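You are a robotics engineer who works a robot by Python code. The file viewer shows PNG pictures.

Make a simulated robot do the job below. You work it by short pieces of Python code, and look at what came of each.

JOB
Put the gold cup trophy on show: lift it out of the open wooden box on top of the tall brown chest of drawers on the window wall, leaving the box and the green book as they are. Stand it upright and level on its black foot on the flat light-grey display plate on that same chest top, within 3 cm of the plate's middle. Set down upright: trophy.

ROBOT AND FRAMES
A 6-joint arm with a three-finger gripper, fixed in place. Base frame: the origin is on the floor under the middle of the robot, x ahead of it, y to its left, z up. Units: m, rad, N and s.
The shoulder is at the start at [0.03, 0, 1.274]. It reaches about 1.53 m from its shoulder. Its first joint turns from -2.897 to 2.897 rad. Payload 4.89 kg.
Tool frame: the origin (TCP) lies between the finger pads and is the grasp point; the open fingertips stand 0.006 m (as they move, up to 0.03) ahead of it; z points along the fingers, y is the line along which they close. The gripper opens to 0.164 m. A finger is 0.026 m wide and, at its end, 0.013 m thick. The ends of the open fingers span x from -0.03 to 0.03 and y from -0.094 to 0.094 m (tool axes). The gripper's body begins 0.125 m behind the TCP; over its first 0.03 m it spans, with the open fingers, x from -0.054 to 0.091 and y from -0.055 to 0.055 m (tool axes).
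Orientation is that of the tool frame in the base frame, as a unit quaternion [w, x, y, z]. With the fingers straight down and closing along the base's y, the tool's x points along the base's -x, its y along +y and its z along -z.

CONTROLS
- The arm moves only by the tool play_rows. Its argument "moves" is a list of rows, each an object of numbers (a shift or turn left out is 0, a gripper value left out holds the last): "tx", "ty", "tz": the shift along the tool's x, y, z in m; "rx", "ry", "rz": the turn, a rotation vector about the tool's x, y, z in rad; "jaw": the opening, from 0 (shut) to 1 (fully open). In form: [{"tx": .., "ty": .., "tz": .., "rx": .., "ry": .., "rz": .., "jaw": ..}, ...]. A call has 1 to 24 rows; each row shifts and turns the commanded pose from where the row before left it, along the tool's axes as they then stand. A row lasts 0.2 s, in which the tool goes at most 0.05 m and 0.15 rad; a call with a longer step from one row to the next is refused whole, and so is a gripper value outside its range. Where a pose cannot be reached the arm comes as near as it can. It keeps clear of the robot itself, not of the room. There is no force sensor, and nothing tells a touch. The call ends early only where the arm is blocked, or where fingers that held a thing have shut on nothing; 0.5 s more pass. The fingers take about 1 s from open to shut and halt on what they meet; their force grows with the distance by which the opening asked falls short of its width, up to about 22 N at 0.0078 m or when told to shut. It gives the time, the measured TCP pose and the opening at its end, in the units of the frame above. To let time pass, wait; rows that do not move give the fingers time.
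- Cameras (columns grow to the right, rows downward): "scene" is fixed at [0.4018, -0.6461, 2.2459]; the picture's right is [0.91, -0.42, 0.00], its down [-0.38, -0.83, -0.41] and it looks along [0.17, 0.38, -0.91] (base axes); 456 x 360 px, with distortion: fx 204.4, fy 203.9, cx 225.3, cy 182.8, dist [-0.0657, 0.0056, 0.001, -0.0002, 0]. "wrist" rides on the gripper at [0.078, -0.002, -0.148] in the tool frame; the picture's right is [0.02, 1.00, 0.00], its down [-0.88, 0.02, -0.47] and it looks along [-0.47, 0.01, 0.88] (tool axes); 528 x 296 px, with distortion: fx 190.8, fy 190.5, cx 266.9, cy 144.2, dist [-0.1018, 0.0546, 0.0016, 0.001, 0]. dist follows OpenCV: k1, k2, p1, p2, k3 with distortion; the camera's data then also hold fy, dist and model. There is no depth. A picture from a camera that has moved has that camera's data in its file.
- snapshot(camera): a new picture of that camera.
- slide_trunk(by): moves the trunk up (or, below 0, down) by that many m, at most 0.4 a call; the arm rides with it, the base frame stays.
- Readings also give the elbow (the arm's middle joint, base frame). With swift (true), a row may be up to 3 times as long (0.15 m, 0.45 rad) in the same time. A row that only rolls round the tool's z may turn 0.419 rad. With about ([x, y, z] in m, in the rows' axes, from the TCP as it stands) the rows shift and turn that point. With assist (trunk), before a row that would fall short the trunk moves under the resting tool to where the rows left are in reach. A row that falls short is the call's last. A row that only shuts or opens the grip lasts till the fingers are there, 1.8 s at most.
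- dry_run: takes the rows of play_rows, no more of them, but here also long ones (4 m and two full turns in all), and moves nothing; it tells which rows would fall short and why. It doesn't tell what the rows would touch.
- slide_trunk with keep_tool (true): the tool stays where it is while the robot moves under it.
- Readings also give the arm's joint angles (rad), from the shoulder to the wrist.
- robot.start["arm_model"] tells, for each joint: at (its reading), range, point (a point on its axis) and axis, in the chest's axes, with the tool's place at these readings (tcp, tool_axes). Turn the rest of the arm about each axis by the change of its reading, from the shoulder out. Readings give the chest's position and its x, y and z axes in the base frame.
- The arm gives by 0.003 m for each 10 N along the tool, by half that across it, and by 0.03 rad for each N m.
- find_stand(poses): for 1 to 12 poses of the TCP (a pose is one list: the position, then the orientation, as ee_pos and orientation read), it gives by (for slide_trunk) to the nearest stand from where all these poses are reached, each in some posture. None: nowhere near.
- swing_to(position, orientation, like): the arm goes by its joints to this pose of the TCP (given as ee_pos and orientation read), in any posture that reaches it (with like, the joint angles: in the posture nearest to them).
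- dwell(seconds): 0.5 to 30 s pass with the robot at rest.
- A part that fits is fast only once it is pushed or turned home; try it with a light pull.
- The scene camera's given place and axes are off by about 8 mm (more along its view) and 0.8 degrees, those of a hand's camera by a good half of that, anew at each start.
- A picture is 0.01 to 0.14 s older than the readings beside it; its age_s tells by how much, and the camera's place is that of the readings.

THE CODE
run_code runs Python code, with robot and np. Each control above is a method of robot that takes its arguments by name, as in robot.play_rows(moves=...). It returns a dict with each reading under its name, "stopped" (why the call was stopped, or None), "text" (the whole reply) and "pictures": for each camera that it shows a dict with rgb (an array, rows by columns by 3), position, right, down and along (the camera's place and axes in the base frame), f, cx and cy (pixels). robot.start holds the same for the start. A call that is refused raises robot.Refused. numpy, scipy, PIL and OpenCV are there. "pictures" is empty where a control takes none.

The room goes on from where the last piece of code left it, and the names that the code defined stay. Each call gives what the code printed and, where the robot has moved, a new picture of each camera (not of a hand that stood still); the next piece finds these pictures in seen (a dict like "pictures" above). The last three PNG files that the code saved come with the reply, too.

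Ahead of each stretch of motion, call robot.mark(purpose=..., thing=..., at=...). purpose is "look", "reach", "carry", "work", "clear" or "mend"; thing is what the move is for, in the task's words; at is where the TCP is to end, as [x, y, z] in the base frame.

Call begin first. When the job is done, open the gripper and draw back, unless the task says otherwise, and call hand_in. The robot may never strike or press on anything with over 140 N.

Request:
begin()

```text
The code runs in /workdir/runs/start0.
time_s: 0.0
ee_pos: [0.6145, -0.1367, 1.7898]
orientation: [-0.001, -0.001, 1.0, 0.001]
finger_gap: 0.1638
joint angles: [0.23, 0.0, 0.0, 1.159, 0.0, 1.571, -0.232]
elbow: [0.0312, 0.0, 1.8664]
trunk travel left (down, up): [-0.321, 0.069]
chest position: [-0.0006, 0.0003, 1.274]
chest axes: [[1.0, 0.0004, 0.0], [-0.0004, 1.0, 0.0], [0.0, 0.0, 1.0]]
at 0 s; pictures: scene, wrist
```

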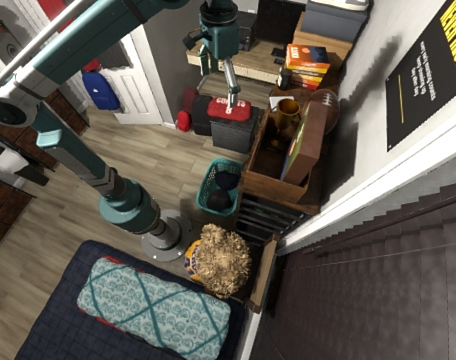

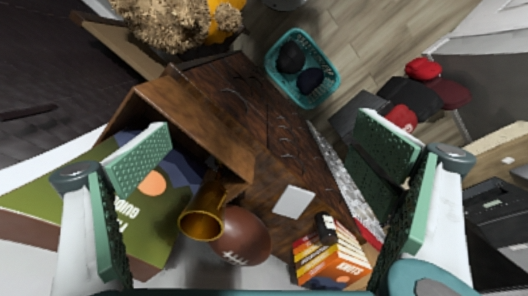

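```python
import cv2, json
from PIL import Image
S=robot.start
print({k:v for k,v in S.items() if k not in('pictures',)})
for c,p in S['pictures'].items():
    print(c,{k:v for k,v in p.items() if k!='rgb'})
def up(p,name,box=None,s=4):
    im=Image.fromarray(np.asarray(p['rgb']).astype(np.uint8))
    if box: im=im.crop(box)
    im=im.resize((im.width*s,im.height*s),Image.BICUBIC); im.save(name)
up(S['pictures']['scene'],'a.png',(210,20,370,230),6)
up(S['pictures']['wrist'],'b.png',None,3)
```

```text
{'stopped': None, 'text': 'time_s: 0.0\nee_pos: [0.6145, -0.1367, 1.7898]\norientation: [-0.001, -0.001, 1.0, 0.001]\nfinger_gap: 0.1638\njoint angles: [0.23, 0.0, 0.0, 1.159, 0.0, 1.571, -0.232]\nelbow: [0.0312, 0.0, 1.8664]\ntrunk travel left (down, up): [-0.321, 0.069]\nchest position: [-0.0006, 0.0003, 1.274]\nchest axes: [[1.0, 0.0004, 0.0], [-0.0004, 1.0, 0.0], [0.0, 0.0, 1.0]]', 'time_s': 0.0, 'ee_pos': [0.6145, -0.1367, 1.7898], 'orientation': [-0.001, -0.001, 1.0, 0.001], 'finger_gap': 0.1638, 'joint angles': [0.23, 0.0, 0.0, 1.159, 0.0, 1.571, -0.232], 'elbow': [0.0312, 0.0, 1.8664], 'trunk travel left (down, up)': [-0.321, 0.069], 'chest position': [-0.0006, 0.0003, 1.274], 'chest axes': [[1.0, 0.0004, 0.0], [-0.0004, 1.0, 0.0], [0.0, 0.0, 1.0]], 'arm_model': {'at': [0.23108, -0.00017, 0.0, 1.1582, -0.00017, 1.5708, -0.23143], 'range': [[-2.86234, 2.86234], [-0.90757, 1.46608], [0.0, 0.0], [0.48869, 2.9147], [-2.86234, 2.86234], [-2.00713, 2.00713], [-3.00197, 3.00197]], 'point': [[0.03, 0.0, -0.178], [0.03, 0.0, 0.0], [0.03, 0.0, 0.1778], [0.03, 0.0, 0.5928], [0.5179, -0.1148, 0.8122], [0.6153, -0.1377, 0.8122], [0.6153, -0.1377, 0.7472]], 'axis': [[0.0, 0.0, -1.0], [0.0, 0.0, 0.0], [0.0, 0.0, 0.0], [0.0, 0.0, 0.0], [0.9734, -0.229, 0.0], [0.2289, 0.9734, -0.0001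], [0.0, -0.0001, -1.0]], 'slides': [False, False, False, False, False, False, False], 'tcp': [0.6153, -0.1377, 0.5152], 'tool_axes': [[-1.0, -0.0004, 0.0], [-0.0004, 1.0, -0.0001], [0.0, -0.0001, -1.0]]}}
scene {'position': array([ 0.4018, -0.6461,  2.2459]), 'right': array([ 0.9095, -0.4156,  0.    ]), 'down': array([-0.3782, -0.8276, -0.4147]), 'along': array([ 0.1724,  0.3772, -0.91  ]), 'f': 204.4, 'cx': 225.3, 'cy': 182.8, 'fy': 203.9, 'dist': array([-0.0657,  0.0056,  0.001 , -0.0002,  0.    ]), 'model': 'radial', 'age_s': 0.041}
wrist {'position': array([ 0.5382, -0.1385,  1.9366]), 'right': array([-2.310e-02,  9.998e-01, -9.000e-04]), 'down': array([0.8805, 0.0207, 0.4736]), 'along': array([ 0.4735,  0.0102, -0.8807]), 'f': 190.8, 'cx': 266.9, 'cy': 144.2, 'fy': 190.5, 'dist': array([-0.1018,  0.0546,  0.0016,  0.001 ,  0.    ]), 'model': 'radial', 'age_s': 0.026}
at 0 s; pictures: a.png, b.png
```

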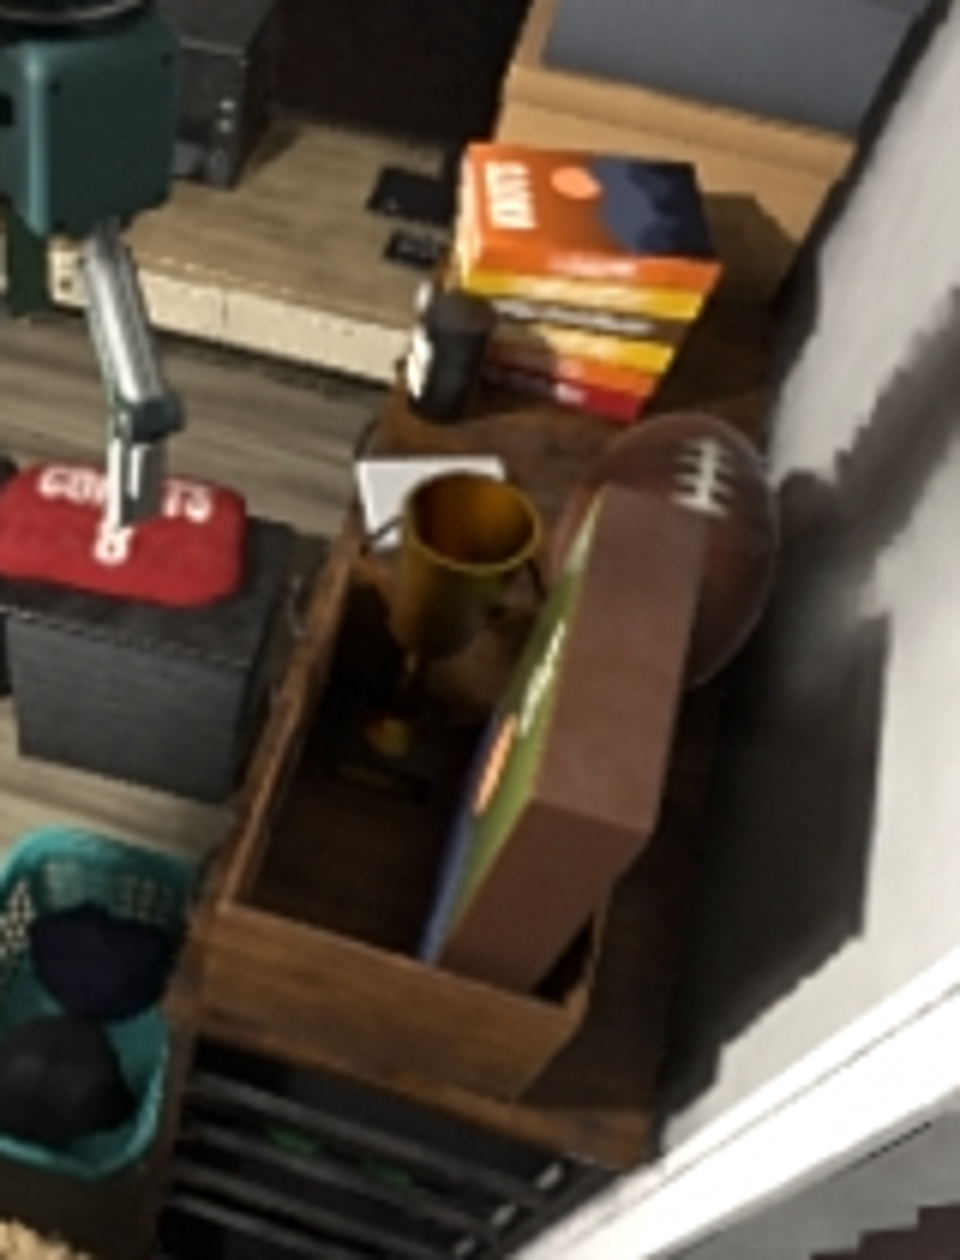

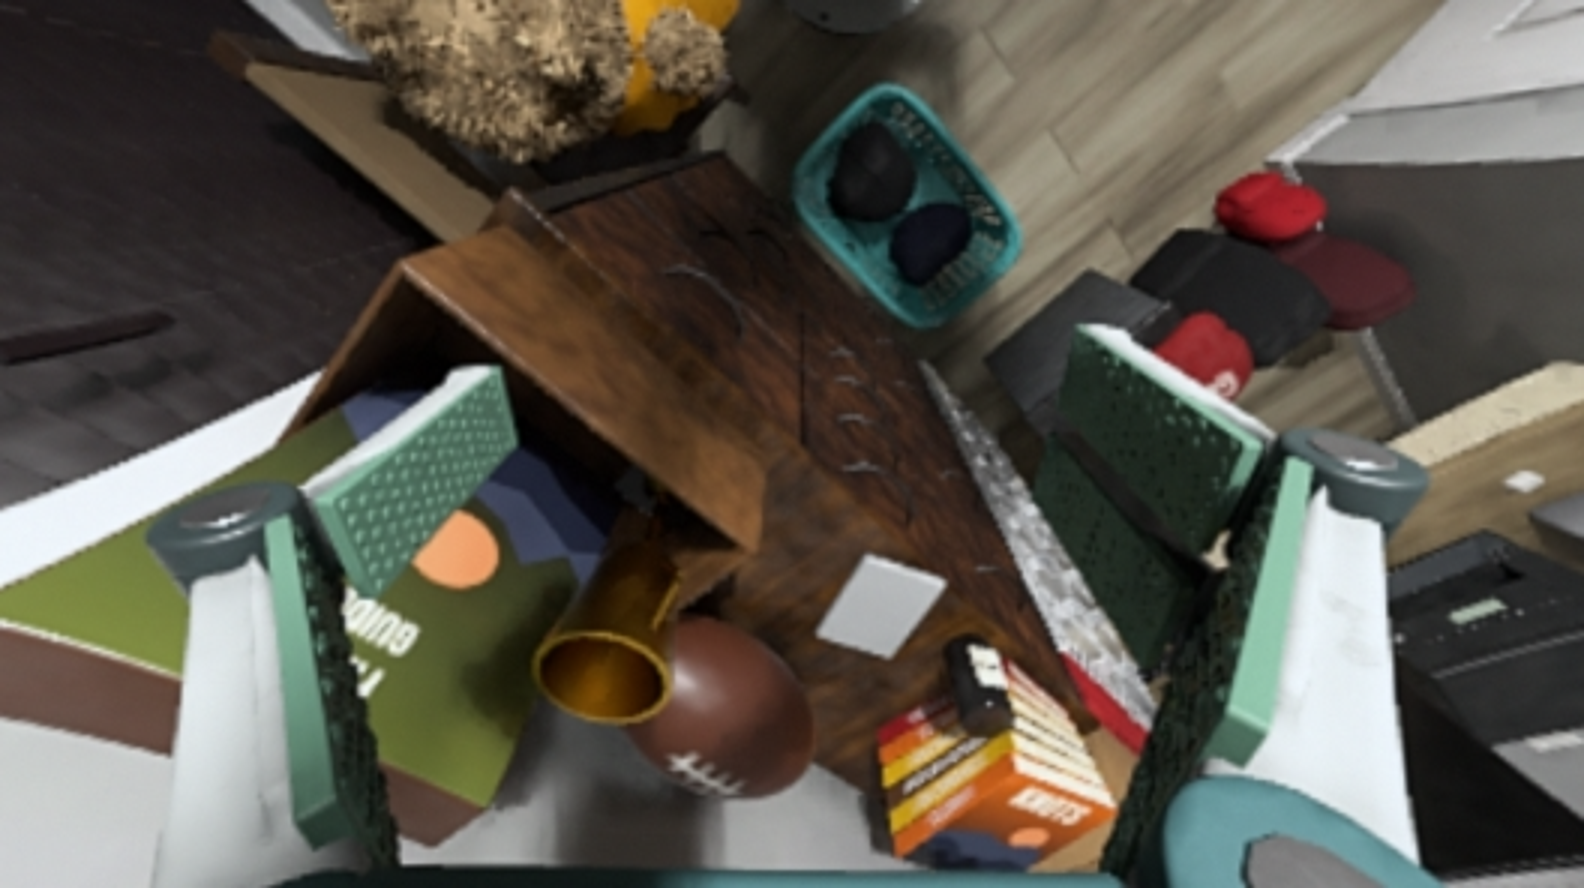

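```python
from PIL import ImageDraw
from scipy.spatial.transform import Rotation as Rot
from scipy.optimize import least_squares
np.set_printoptions(precision=4,suppress=True)
def K(p): return np.array([[p['f'],0,p['cx']],[0,p['fy'],p['cy']],[0,0,1.]])
def RM(p): return np.array([p['right'],p['down'],p['along']])
def ray(p,uv):
    x=cv2.undistortPointsIter(np.array([[uv]],float),K(p),np.array(p['dist']),None,None,(3,100,1e-9))[0,0]
    d=RM(p).T@np.array([x[0],x[1],1]); return np.array(p['position']),d/np.linalg.norm(d)
def proj(p,X):
    X=np.atleast_2d(np.array(X,float)); Y=(X-p['position'])@RM(p).T
    return cv2.projectPoints(Y,np.zeros(3),np.zeros(3),K(p),np.array(p['dist']))[0][:,0]
def onz(p,uv,z):
    o,d=ray(p,uv); return o+d*(z-o[2])/d[2]
def tri(obs):
    A=np.zeros((3,3));b=np.zeros(3);rs=[ray(p,uv) for p,uv in obs]
    for o,d in rs:
        M=np.eye(3)-np.outer(d,d);A+=M;b+=M@o
    X=np.linalg.solve(A,b)
    return X,[round(float(np.linalg.norm(np.cross(X-o,d))),4) for o,d in rs]
def zoom(p,name,box,s=10,gamma=1.0,step=10,lines=None,rgb=None):
    a=np.asarray(p['rgb'] if rgb is None else rgb).astype(float)/255
    a=(a**gamma*255).clip(0,255).astype(np.uint8)
    im=Image.fromarray(a).crop(box); im=im.resize((im.width*s,im.height*s),Image.BICUBIC)
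    d=ImageDraw.Draw(im)
    f=lambda u,v:((u-box[0]+.5)*s,(v-box[1]+.5)*s)
    if step:
        for u in range((box[0]//step+1)*step,box[2],step):
            d.text((f(u,0)[0]-8,0),str(u),fill=(0,255,255))
            for v in range((box[1]//step+1)*step,box[3],step):
                x,y=f(u,v); d.ellipse([x-1,y-1,x+1,y+1],fill=(0,255,255))
        for v in range((box[1]//step+1)*step,box[3],step): d.text((0,f(0,v)[1]-5),str(v),fill=(0,255,255))
    for L in lines or []:
        q=proj(p,L); d.line([f(*x) for x in q],fill=(255,0,255),width=1)
    im.save(name)
s0=S['pictures']['scene'];w0=S['pictures']['wrist']
def avg(cam,n=8):
    ps=[robot.snapshot(camera=cam)['pictures'][cam] for i in range(n)]
    p=dict(ps[0]); p['rgb']=np.mean([np.asarray(q['rgb']).astype(float) for q in ps],0); return p
s0a=avg('scene',4);w0a=avg('wrist',4)
print(np.abs(s0a['rgb']-s0['rgb']).mean())
zoom(s0a,'a.png',(250,75,330,165),13,0.55)
zoom(w0a,'b.png',(165,140,325,255),9,0.55)
zoom(s0a,'c.png',(232,80,345,220),9,0.7)
```

```text
0.6965663580246914
at 0 s; pictures: a.png, b.png, c.png
```

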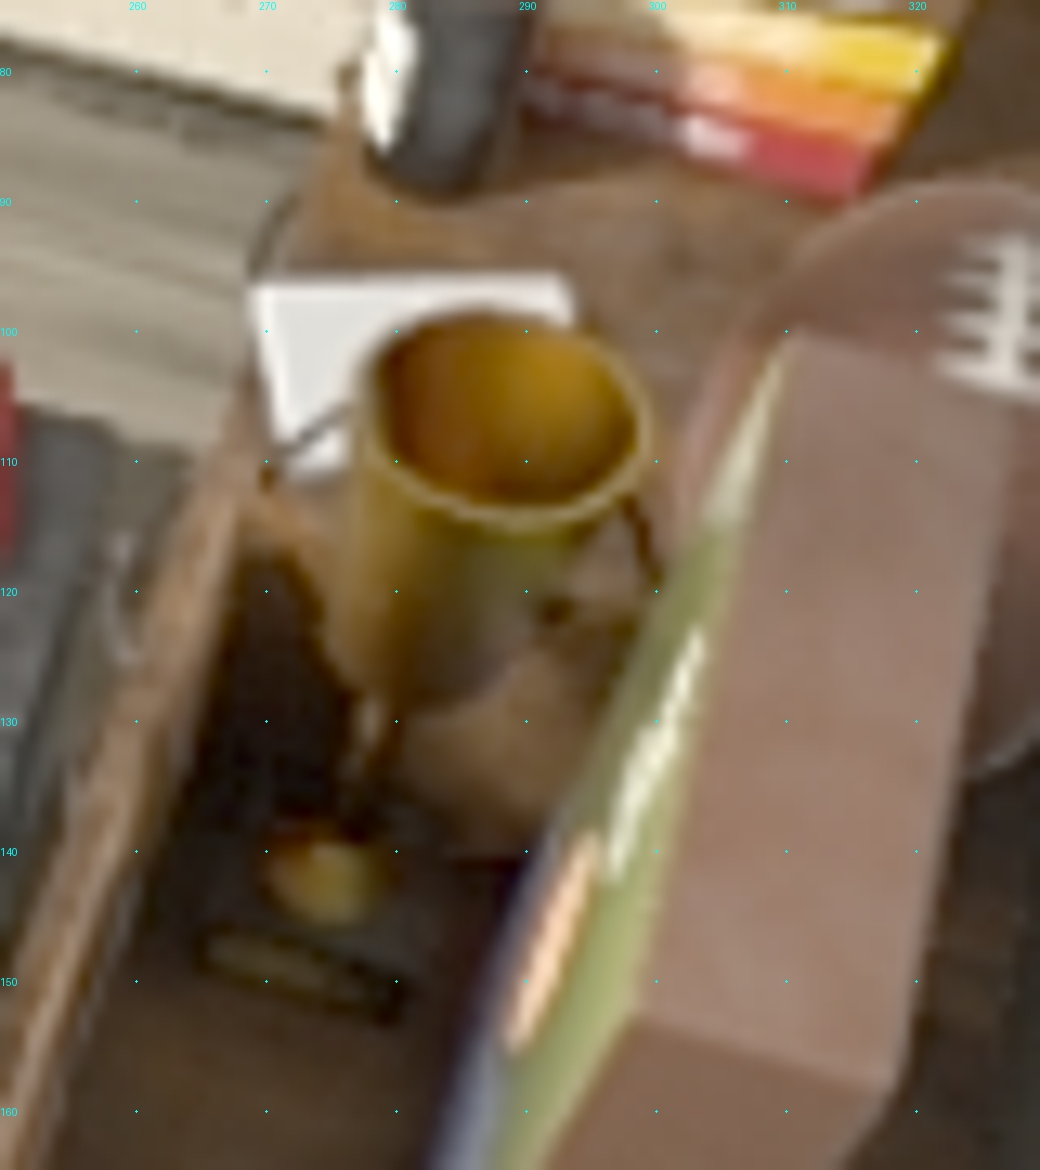

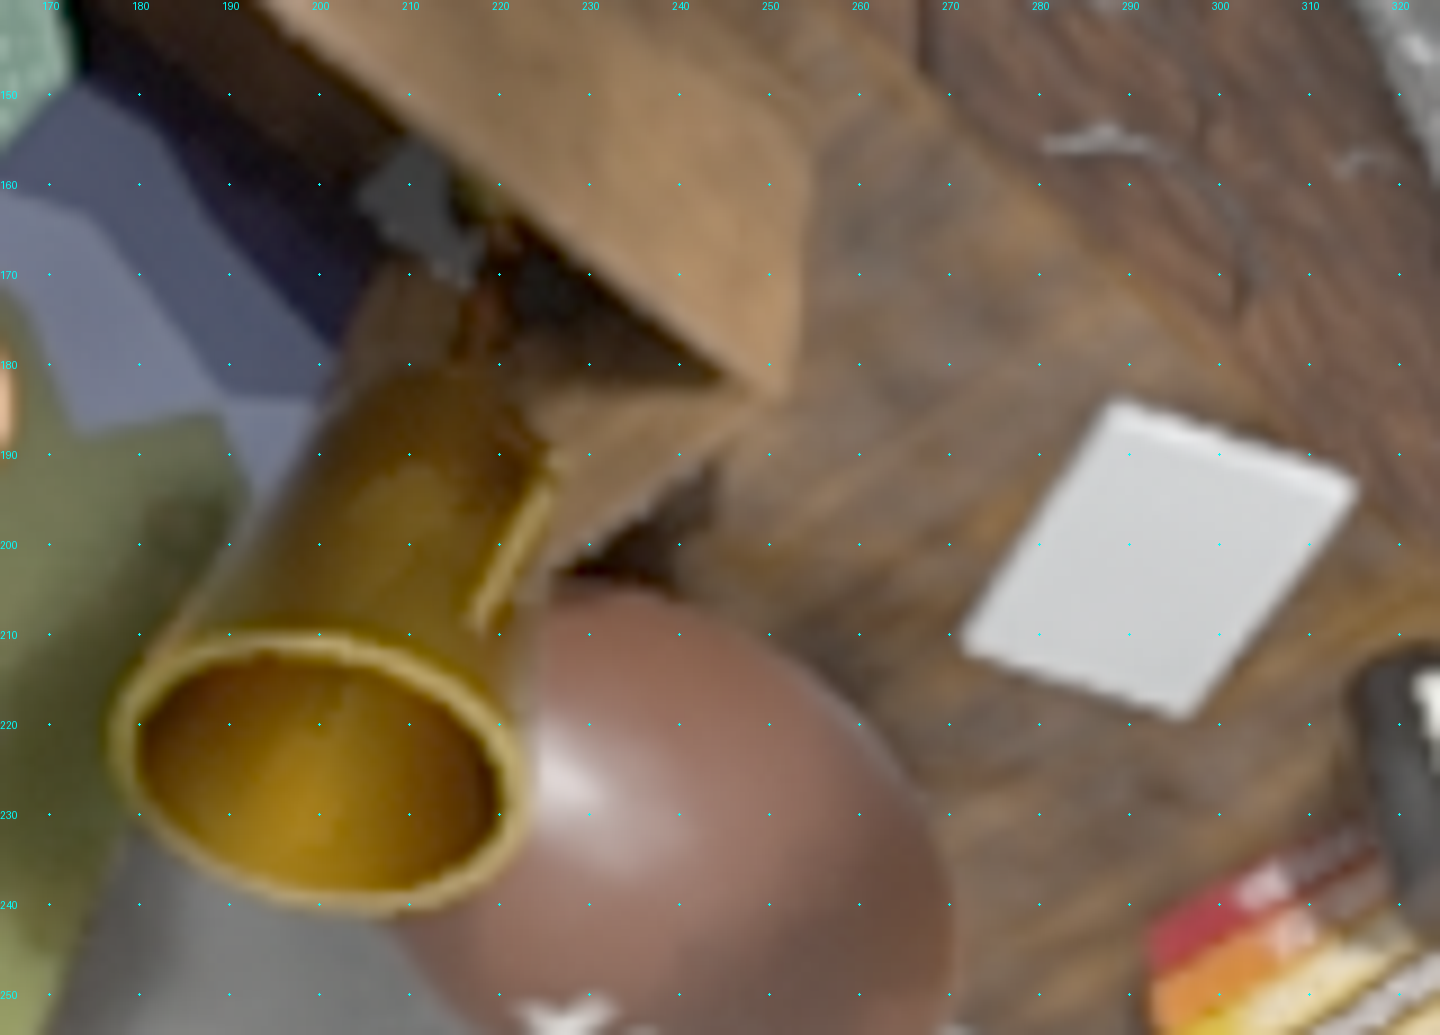

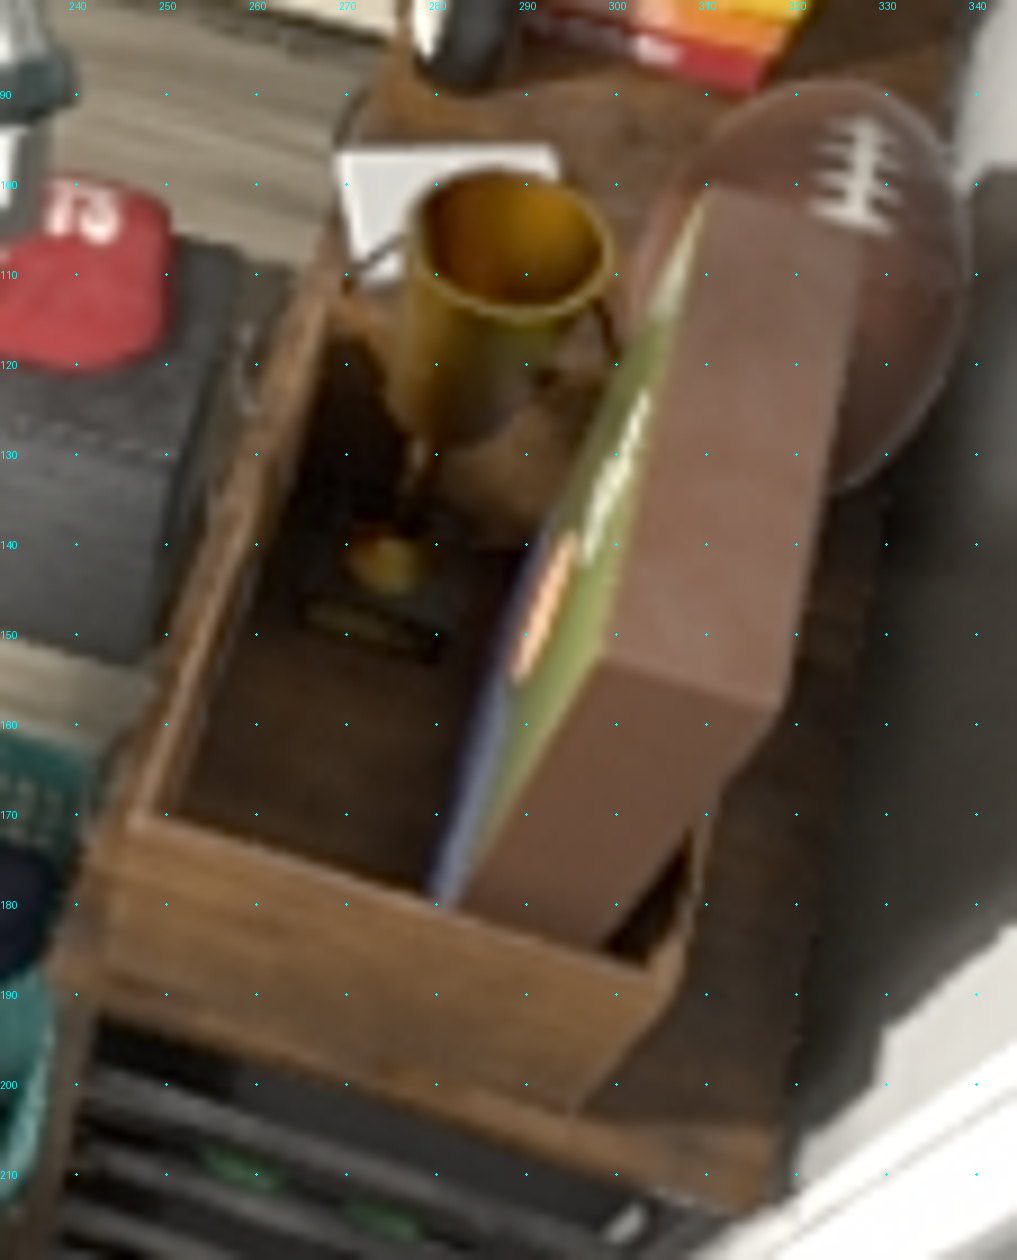

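```python
zoom(w0a,'a.png',(0,50,260,296),5,0.7,20)
zoom(w0a,'b.png',(260,170,400,296),8,0.7,10)
zoom(s0a,'c.png',(265,30,345,110),10,0.7,10)
pairs={
'rim':((288.3,106.7),(200,225.2)),
'plate_a':((268.7,96.5),(315.3,194.3)),
'plate_b':((292.7,95.6),(296.2,219.5)),
'plate_c':((271.7,110.6),(287.8,185.8)),
'box_top_near':((246,171),(134,87.5)),
'box_top_far':((267,111.5),(252,183)),
'box_bot_near':((243,189.5),(168,75)),
'book_top_far':((310.5,100),(162,268.5)),
'book_top_far_back':((328,105),(145,282)),
'sun':((292,147),(152,183)),
'chest corner':((237,188),(170.5,62.5)),
'lace':((327.5,99),(235,258)),
'stack1':((287.5,64),(337,249.5)),
'stack2':((288,44),(372,269)),
'stack3':((330,64),(298,285)),
}
P={}
for k,(a,b) in pairs.items():
    X,e=tri([(s0,a),(w0,b)]);P[k]=X;print(k,X,e)
```

```text
rim [ 0.8247 -0.2509  1.7149] [0.001, 0.001]
plate_a [0.9549 0.0231 1.4865] [0.0012, 0.0012]
plate_b [ 1.0682 -0.0263  1.4917] [0.0001, 0.0001]
plate_c [ 0.9208 -0.0668  1.4857] [0.0022, 0.0022]
box_top_near [ 0.6074 -0.3705  1.6083] [0.0005, 0.0005]
box_top_far [ 0.8081 -0.1645  1.6158] [0.0013, 0.0013]
box_bot_near [ 0.6061 -0.3791  1.4604] [0.0012, 0.0012]
book_top_far [ 0.8583 -0.2999  1.7746] [0.0019, 0.0019]
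book_top_far_back [ 0.8994 -0.3394  1.7745] [0.0011, 0.0011]
sun [ 0.7905 -0.3672  1.6436] [0.0003, 0.0003]
chest corner [ 0.5806 -0.3648  1.4674] [0.0028, 0.0028]
lace [ 1.0719 -0.2164  1.63  ] [0.0015, 0.0015]
stack1 [1.0737 0.0837 1.5985] [0.0001, 0.0001]
stack2 [1.153  0.2082 1.6134] [0.0004, 0.0004]
stack3 [ 1.2518 -0.0165  1.616 ] [0.0013, 0.0013]
at 0 s; pictures: a.png, b.png, c.png
```

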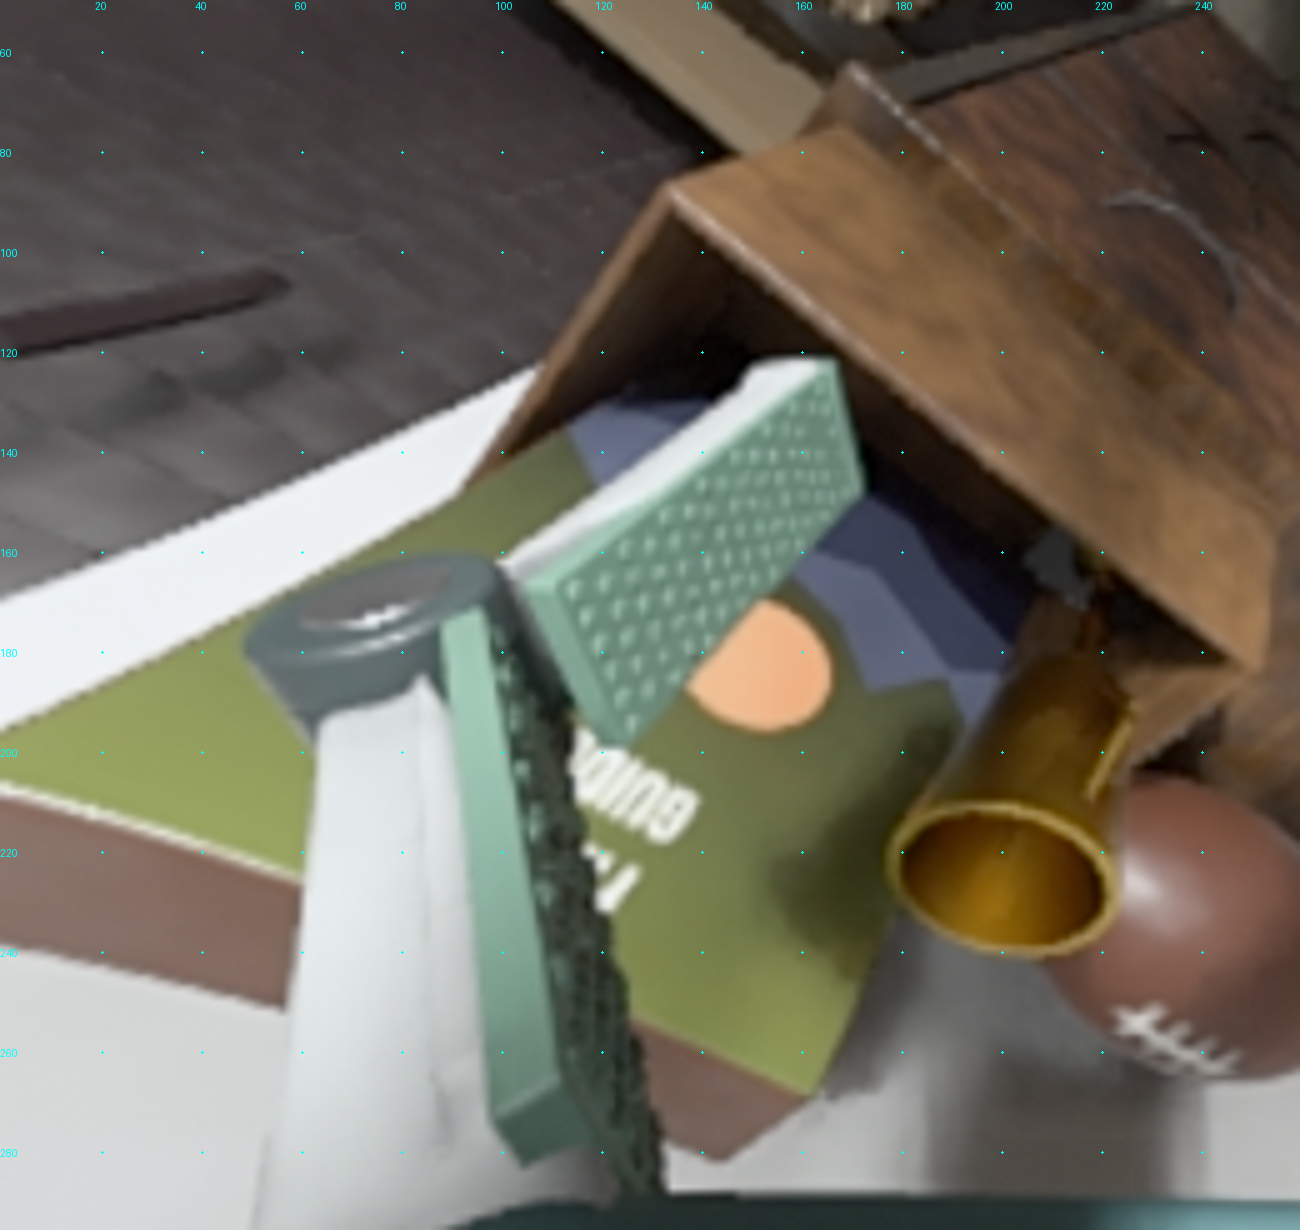

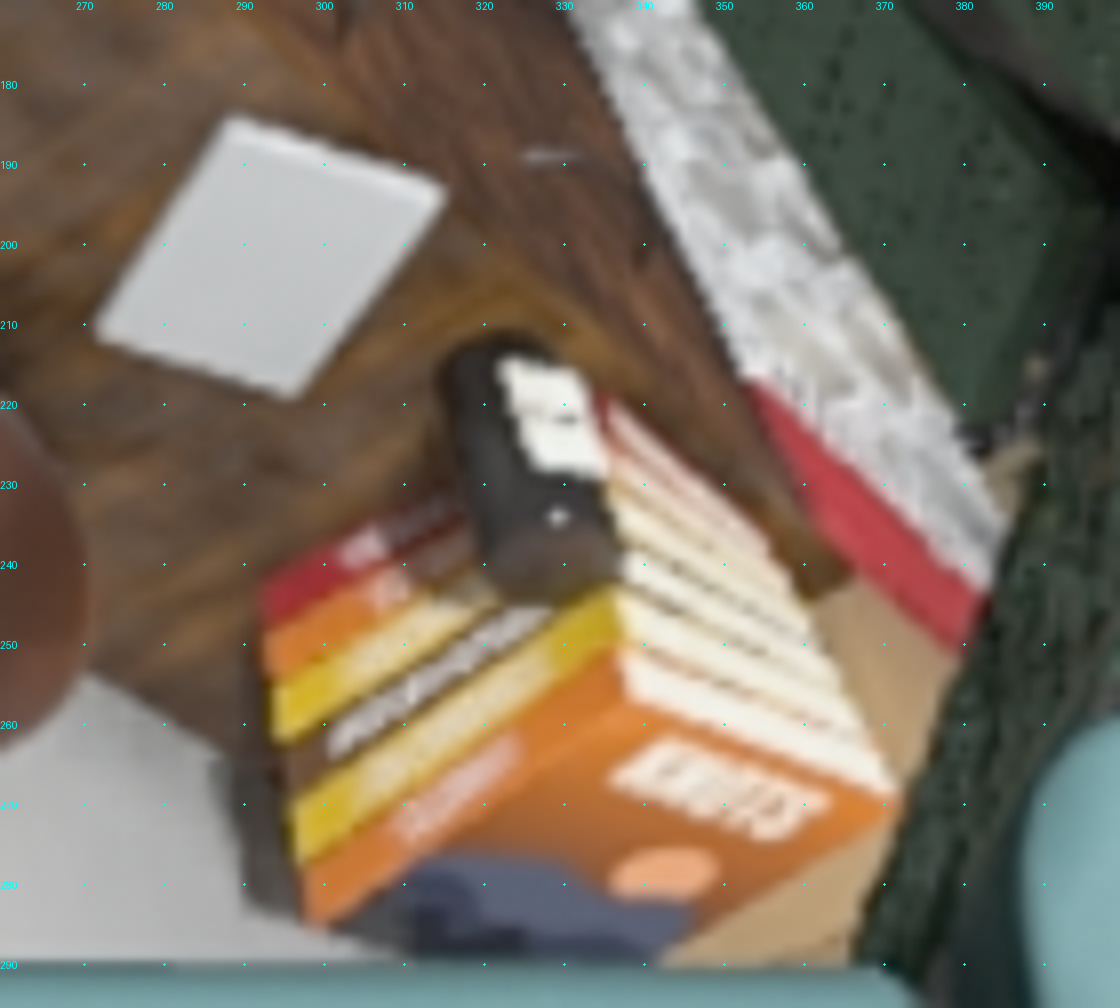

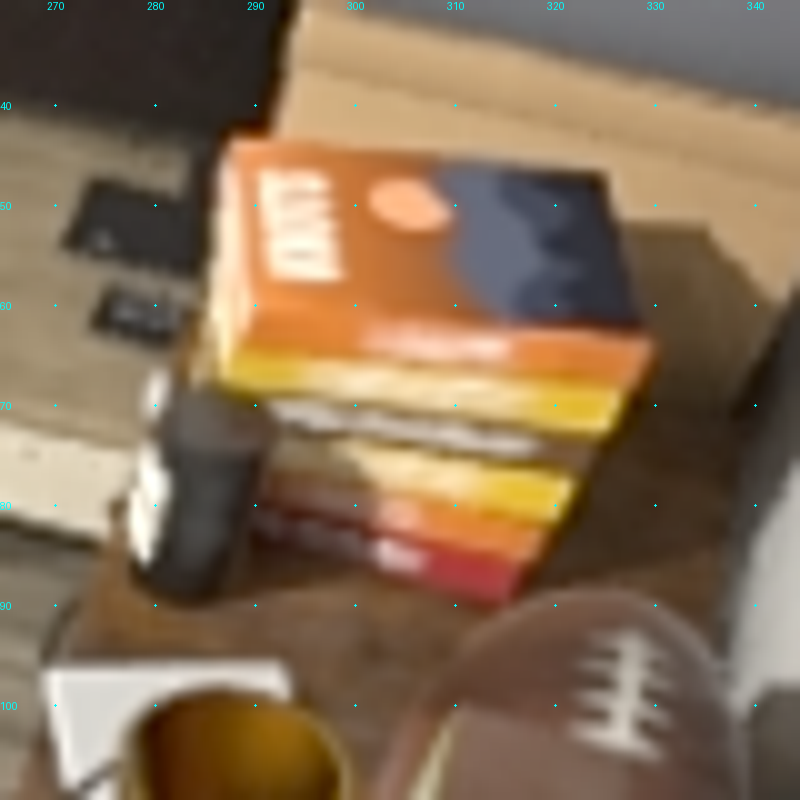

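```python
def Rq(q): return Rot.from_quat([q[1],q[2],q[3],q[0]]).as_matrix()
def qR(R):
    x,y,z,w=Rot.from_matrix(R).as_quat(); return [float(w),float(x),float(y),float(z)]
R0=Rq(S['orientation']);p0=np.array(S['ee_pos'])
for uv,y in [((166,122),-.082),((172.5,147),-.082),((125,197),-.082),((111,165),-.082),((359,110),.082),((353,139),.082),((415,150),.082),((400,188),.082),((350,146),.082),((344,168),.082)]:
    o,d=ray(w0,uv);o=R0.T@(o-p0);d=R0.T@d;print(uv,o+d*(y-o[1])/d[1])
ang=np.arctan2(*(P['box_top_far']-P['box_top_near'])[[1,0]]);print(np.degrees(ang))
U=np.array([np.cos(ang),np.sin(ang),0]);V=np.array([np.sin(ang),-np.cos(ang),0]);Z=np.array([0,0,1.])
uvz=lambda X:np.array([X@U,X@V,X[2]])
for k in P: print(k,uvz(P[k]))
c=P['rim']
for p,pts in[(w0,[(177,221),(223,228),(198,209.8),(205,241)]),(s0,[(277,106),(300,108),(287,98.3),(290,115)])]:
    print([round(np.linalg.norm(onz(p,uv,c[2])-c),4) for uv in pts])
def axdist(p,uv,c):
    o,d=ray(p,uv);t=((c-o)[:2]@d[:2])/(d[:2]@d[:2]);X=o+t*d;return round(np.linalg.norm((X-c)[:2]),4),round(X[2],4)
print('silh',[axdist(w0,uv,c) for uv in[(184,208),(192,197),(200,186),(204,182),(223.5,215),(222,186)]])
print('silh s',[axdist(s0,uv,c) for uv in[(276,115),(274.5,124),(294,117),(290,124),(287,128)]])
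def onu(p,uv,u):
    o,d=ray(p,uv);return uvz(o+d*(u-o@U)/(d@U))
print('handle',uvz(tri([(s0,(270,111)),(w0,(217.5,209))])[0]),tri([(s0,(270,111)),(w0,(217.5,209))])[1])
for uv in[(270,111),(276,106),(297.5,113),(300,119),(292,121.5),(275,142),(278,131)]:print(uv,onu(s0,uv,c@U))
for uv in[(217.5,209),(226,190),(221,186)]:print(uv,onu(w0,uv,c@U))
print('foot',[uvz(onz(s0,uv,1.50)) for uv in[(264.5,146),(281,150.5)]],[uvz(onz(w0,uv,1.50)) for uv in[(204,162),(216.5,171.5),(210,155)]])
print(uvz(tri([(s0,(281,150.5)),(w0,(204,162))])[0]))
print('footb',[uvz(onz(s0,uv,1.48)) for uv in[(264,149),(280,153.3)]])
```

```text
(166, 122) [ 0.0196 -0.082  -0.0067]
(172.5, 147) [-0.004  -0.082  -0.0059]
(125, 197) [-0.0019 -0.082  -0.0687]
(111, 165) [ 0.0202 -0.082  -0.0684]
(359, 110) [0.0259 0.082  0.0156]
(353, 139) [-0.0022  0.082   0.0132]
(415, 150) [ 0.0271  0.082  -0.0582]
(400, 188) [ 0.0009  0.082  -0.0597]
(350, 146) [-0.0111  0.082   0.0156]
(344, 168) [-0.038   0.082   0.0161]
45.737776327270815
rim [0.396  0.7657 1.7149]
plate_a [0.683  0.6677 1.4865]
plate_b [0.7267 0.7834 1.4917]
plate_c [0.5949 0.7061 1.4857]
box_top_near [0.1586 0.6936 1.6083]
box_top_far [0.4462 0.6936 1.6158]
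box_bot_near [0.1515 0.6986 1.4604]
book_top_far [0.3842 0.824  1.7746]
book_top_far_back [0.3847 0.881  1.7745]
sun [0.2887 0.8224 1.6436]
chest corner [0.144  0.6704 1.4674]
lace [0.5931 0.9186 1.63  ]
stack1 [0.8093 0.7105 1.5985]
stack2 [0.9538 0.6804 1.6134]
stack3 [0.8619 0.908  1.616 ]
[np.float64(0.041), np.float64(0.0409), np.float64(0.0406), np.float64(0.0437)]
[np.float64(0.0391), np.float64(0.0419), np.float64(0.0424), np.float64(0.0373)]
silh [(np.float64(0.0387), np.float64(1.692)), (np.float64(0.034), np.float64(1.6605)), (np.float64(0.0286), np.float64(1.6238)), (np.float64(0.0243), np.float64(1.6075)), (np.float64(0.0357), np.float64(1.681)), (np.float64(0.0167), np.float64(1.6008))]
silh s [(np.float64(0.0321), np.float64(1.6629)), (np.float64(0.0273), np.float64(1.614)), (np.float64(0.0323), np.float64(1.6801)), (np.float64(0.0288), np.float64(1.6399)), (np.float64(0.024), np.float64(1.6137))]
handle [0.3868 0.7128 1.6993] [0.0121, 0.0121]
(270, 111) [0.396  0.7081 1.6741]
(276, 106) [0.396  0.7242 1.7047]
(297.5, 113) [0.396  0.8041 1.6996]
(300, 119) [0.396  0.8211 1.6753]
(292, 121.5) [0.396  0.7979 1.6524]
(275, 142) [0.396  0.7646 1.5059]
(278, 131) [0.396  0.7607 1.5802]
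(217.5, 209) [0.396  0.7183 1.7056]
(226, 190) [0.396  0.7064 1.6666]
(221, 186) [0.396  0.7321 1.6347]
foot [array([0.3636, 0.7262, 1.5   ]), array([0.3656, 0.8002, 1.5   ])] [array([0.3619, 0.8105, 1.5   ]), array([0.4066, 0.8108, 1.5   ]), array([0.3598, 0.78  , 1.5   ])]
[0.3584 0.8001 1.5119]
footb [array([0.3617, 0.7279, 1.48  ]), array([0.3641, 0.801 , 1.48  ])]
at 0 s; pictures: none, as the robot has not moved
```

```python
def Rtool(tilt,yaw=0):
    t=np.radians(tilt);z=np.sin(t)*V-np.cos(t)*Z;y=U;x=np.cross(y,z)
    return Rot.from_euler('z',yaw,degrees=True).as_matrix()@np.array([x,y,z]).T
pl=(P['plate_b']+P['plate_c'])/2;print(pl,uvz(pl))
def rel(pa,Ra,pb,Rb,jaw=None):
    t=Ra.T@(pb-pa);r=Rot.from_matrix(Ra.T@Rb).as_rotvec()
    d=dict(zip(['tx','ty','tz','rx','ry','rz'],map(float,[*t,*r])))
    if jaw is not None:d['jaw']=float(jaw)
    return d
for tilt in(10,20,30):
    R=Rtool(tilt);g=c+0.012*R[:,2];d=pl-c;d[2]=0
    W=[g-0.08*R[:,2],g,g+[0,0,.17],g+[0,0,.17]+0.11*U,g+d+[0,0,.03],g+d,g+d-0.1*R[:,2]]
    print(tilt,robot.find_stand(poses=[[*map(float,w),*qR(R)] for w in W])['text'])
    rows=[rel(p0,R0,W[0],R)]+[rel(W[i],R,W[i+1],R) for i in range(len(W)-1)]
    print(robot.dry_run(moves=rows)['text'])
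```

```text
[ 0.9945 -0.0466  1.4887] [0.6608 0.7447 1.4887]
10 by: None
would fall short: row 4, 5, 7 (row 4: the arm is stretched; short by 0.065 m and 0.0 rad; the last pose is in reach with the trunk moved by 0.05 m; with assist the robot looks for a place from which the rows are in reach)
20 by: None
every row is in reach
30 by: 0.0
every row is in reach
at 0 s; pictures: scene, wrist
```

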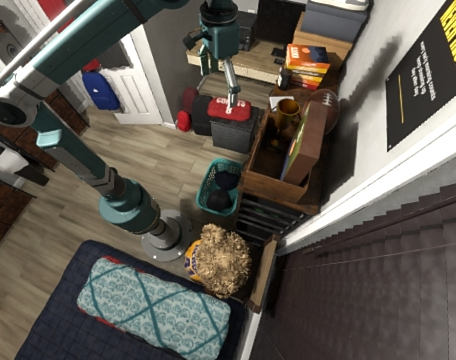

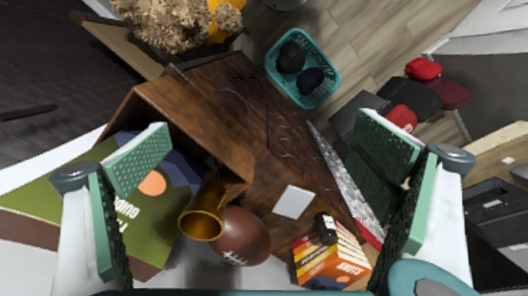

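```python
from scipy.spatial.transform import Slerp
Rg=Rtool(23);g=c+0.012*Rg[:,2];d=pl-c;d[2]=0
W=[g-0.08*Rg[:,2],g,g+[0,0,.17],g+[0,0,.17]+0.11*U,g+d+[0,0,.03],g+d,g+d-0.1*Rg[:,2]]
print(robot.dry_run(moves=[rel(p0,R0,W[0],Rg)]+[rel(W[i],Rg,W[i+1],Rg) for i in range(len(W)-1)])['text'])
st=S
def cur(): return np.array(st['ee_pos']),Rq(st['orientation'])
def ease(n): return (1-np.cos(np.linspace(0,np.pi,n+1)))/2
def line_rows(pb,Rb,n,j0=None,j1=None):
    pa,Ra=cur();s=ease(n);sl=Slerp([0,1],Rot.from_matrix([Ra,Rb]))
    ps=[pa+(pb-pa)*x for x in s];Rs=sl(s.clip(0,1)).as_matrix()
    return [rel(ps[i],Rs[i],ps[i+1],Rs[i+1],None if j0 is None else j0+(j1-j0)*s[i+1]) for i in range(n)]
def play(rows,**k):
    global st
    st=robot.play_rows(moves=rows,**k);print(st['text'],st['stopped'])
pre=W[0]
robot.mark(purpose='reach',thing='gold cup trophy',at=[float(x) for x in pre])
play(line_rows(pre,Rg,11,1.0,0.78))
st1=st
```

```text
every row is in reach
time_s: 2.7
ee_pos: [0.8045, -0.2339, 1.777]
orientation: [0.184, 0.37, 0.908, -0.076]
finger_gap: 0.1305
joint angles: [0.216, 0.164, 0.0, 1.211, -0.223, 1.234, 0.595]
elbow: [0.1218, -0.0208, 1.8572]
joints allow a turn about the tool's z of: [2.269, -3.491]
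trunk travel left (down, up): [-0.321, 0.069]
chest position: [-0.0009, 0.0002, 1.274]
chest axes: [[1.0, 0.0, 0.0002], [0.0, 1.0, 0.0001], [-0.0002, -0.0001, 1.0]] None
at 3 s; pictures: scene, wrist
```

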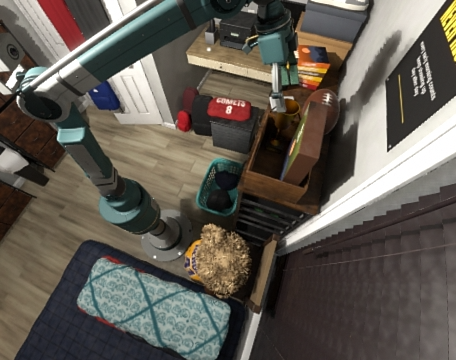

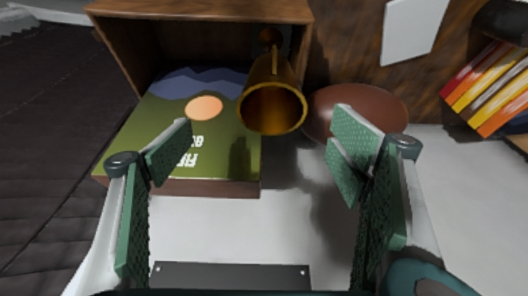

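```python
w1=avg('wrist',4);s1=avg('scene',2)
print(pre,qR(Rg));print({k:v for k,v in w1.items() if k!='rgb'})
def circ(c,r,n=40): 
    a=np.linspace(0,2*np.pi,n);return np.array(c)+r*np.c_[np.cos(a),np.sin(a),0*a]
zoom(w1,'a.png',(220,0,340,145),9,0.5,10,[circ(c,.041)])
zoom(w1,'b.png',(360,0,528,145),7,0.7,10)
zoom(w1,'c.png',(70,0,430,230),4,0.7,20)
```

```text
[ 0.8057 -0.2323  1.7775] [0.18467934295560942, 0.369164404230327, 0.9077279710218739, -0.07510734690604007]
{'position': array([ 0.7116, -0.1454,  1.8838]), 'right': array([ 0.6852,  0.7282, -0.0097]), 'down': array([ 0.4603, -0.4229,  0.7806]), 'along': array([ 0.5644, -0.5394, -0.625 ]), 'f': 190.8, 'cx': 266.9, 'cy': 144.2, 'fy': 190.5, 'dist': array([-0.1018,  0.0546,  0.0016,  0.001 ,  0.    ]), 'model': 'radial', 'age_s': 0.034}
at 3 s; pictures: a.png, b.png, c.png
```

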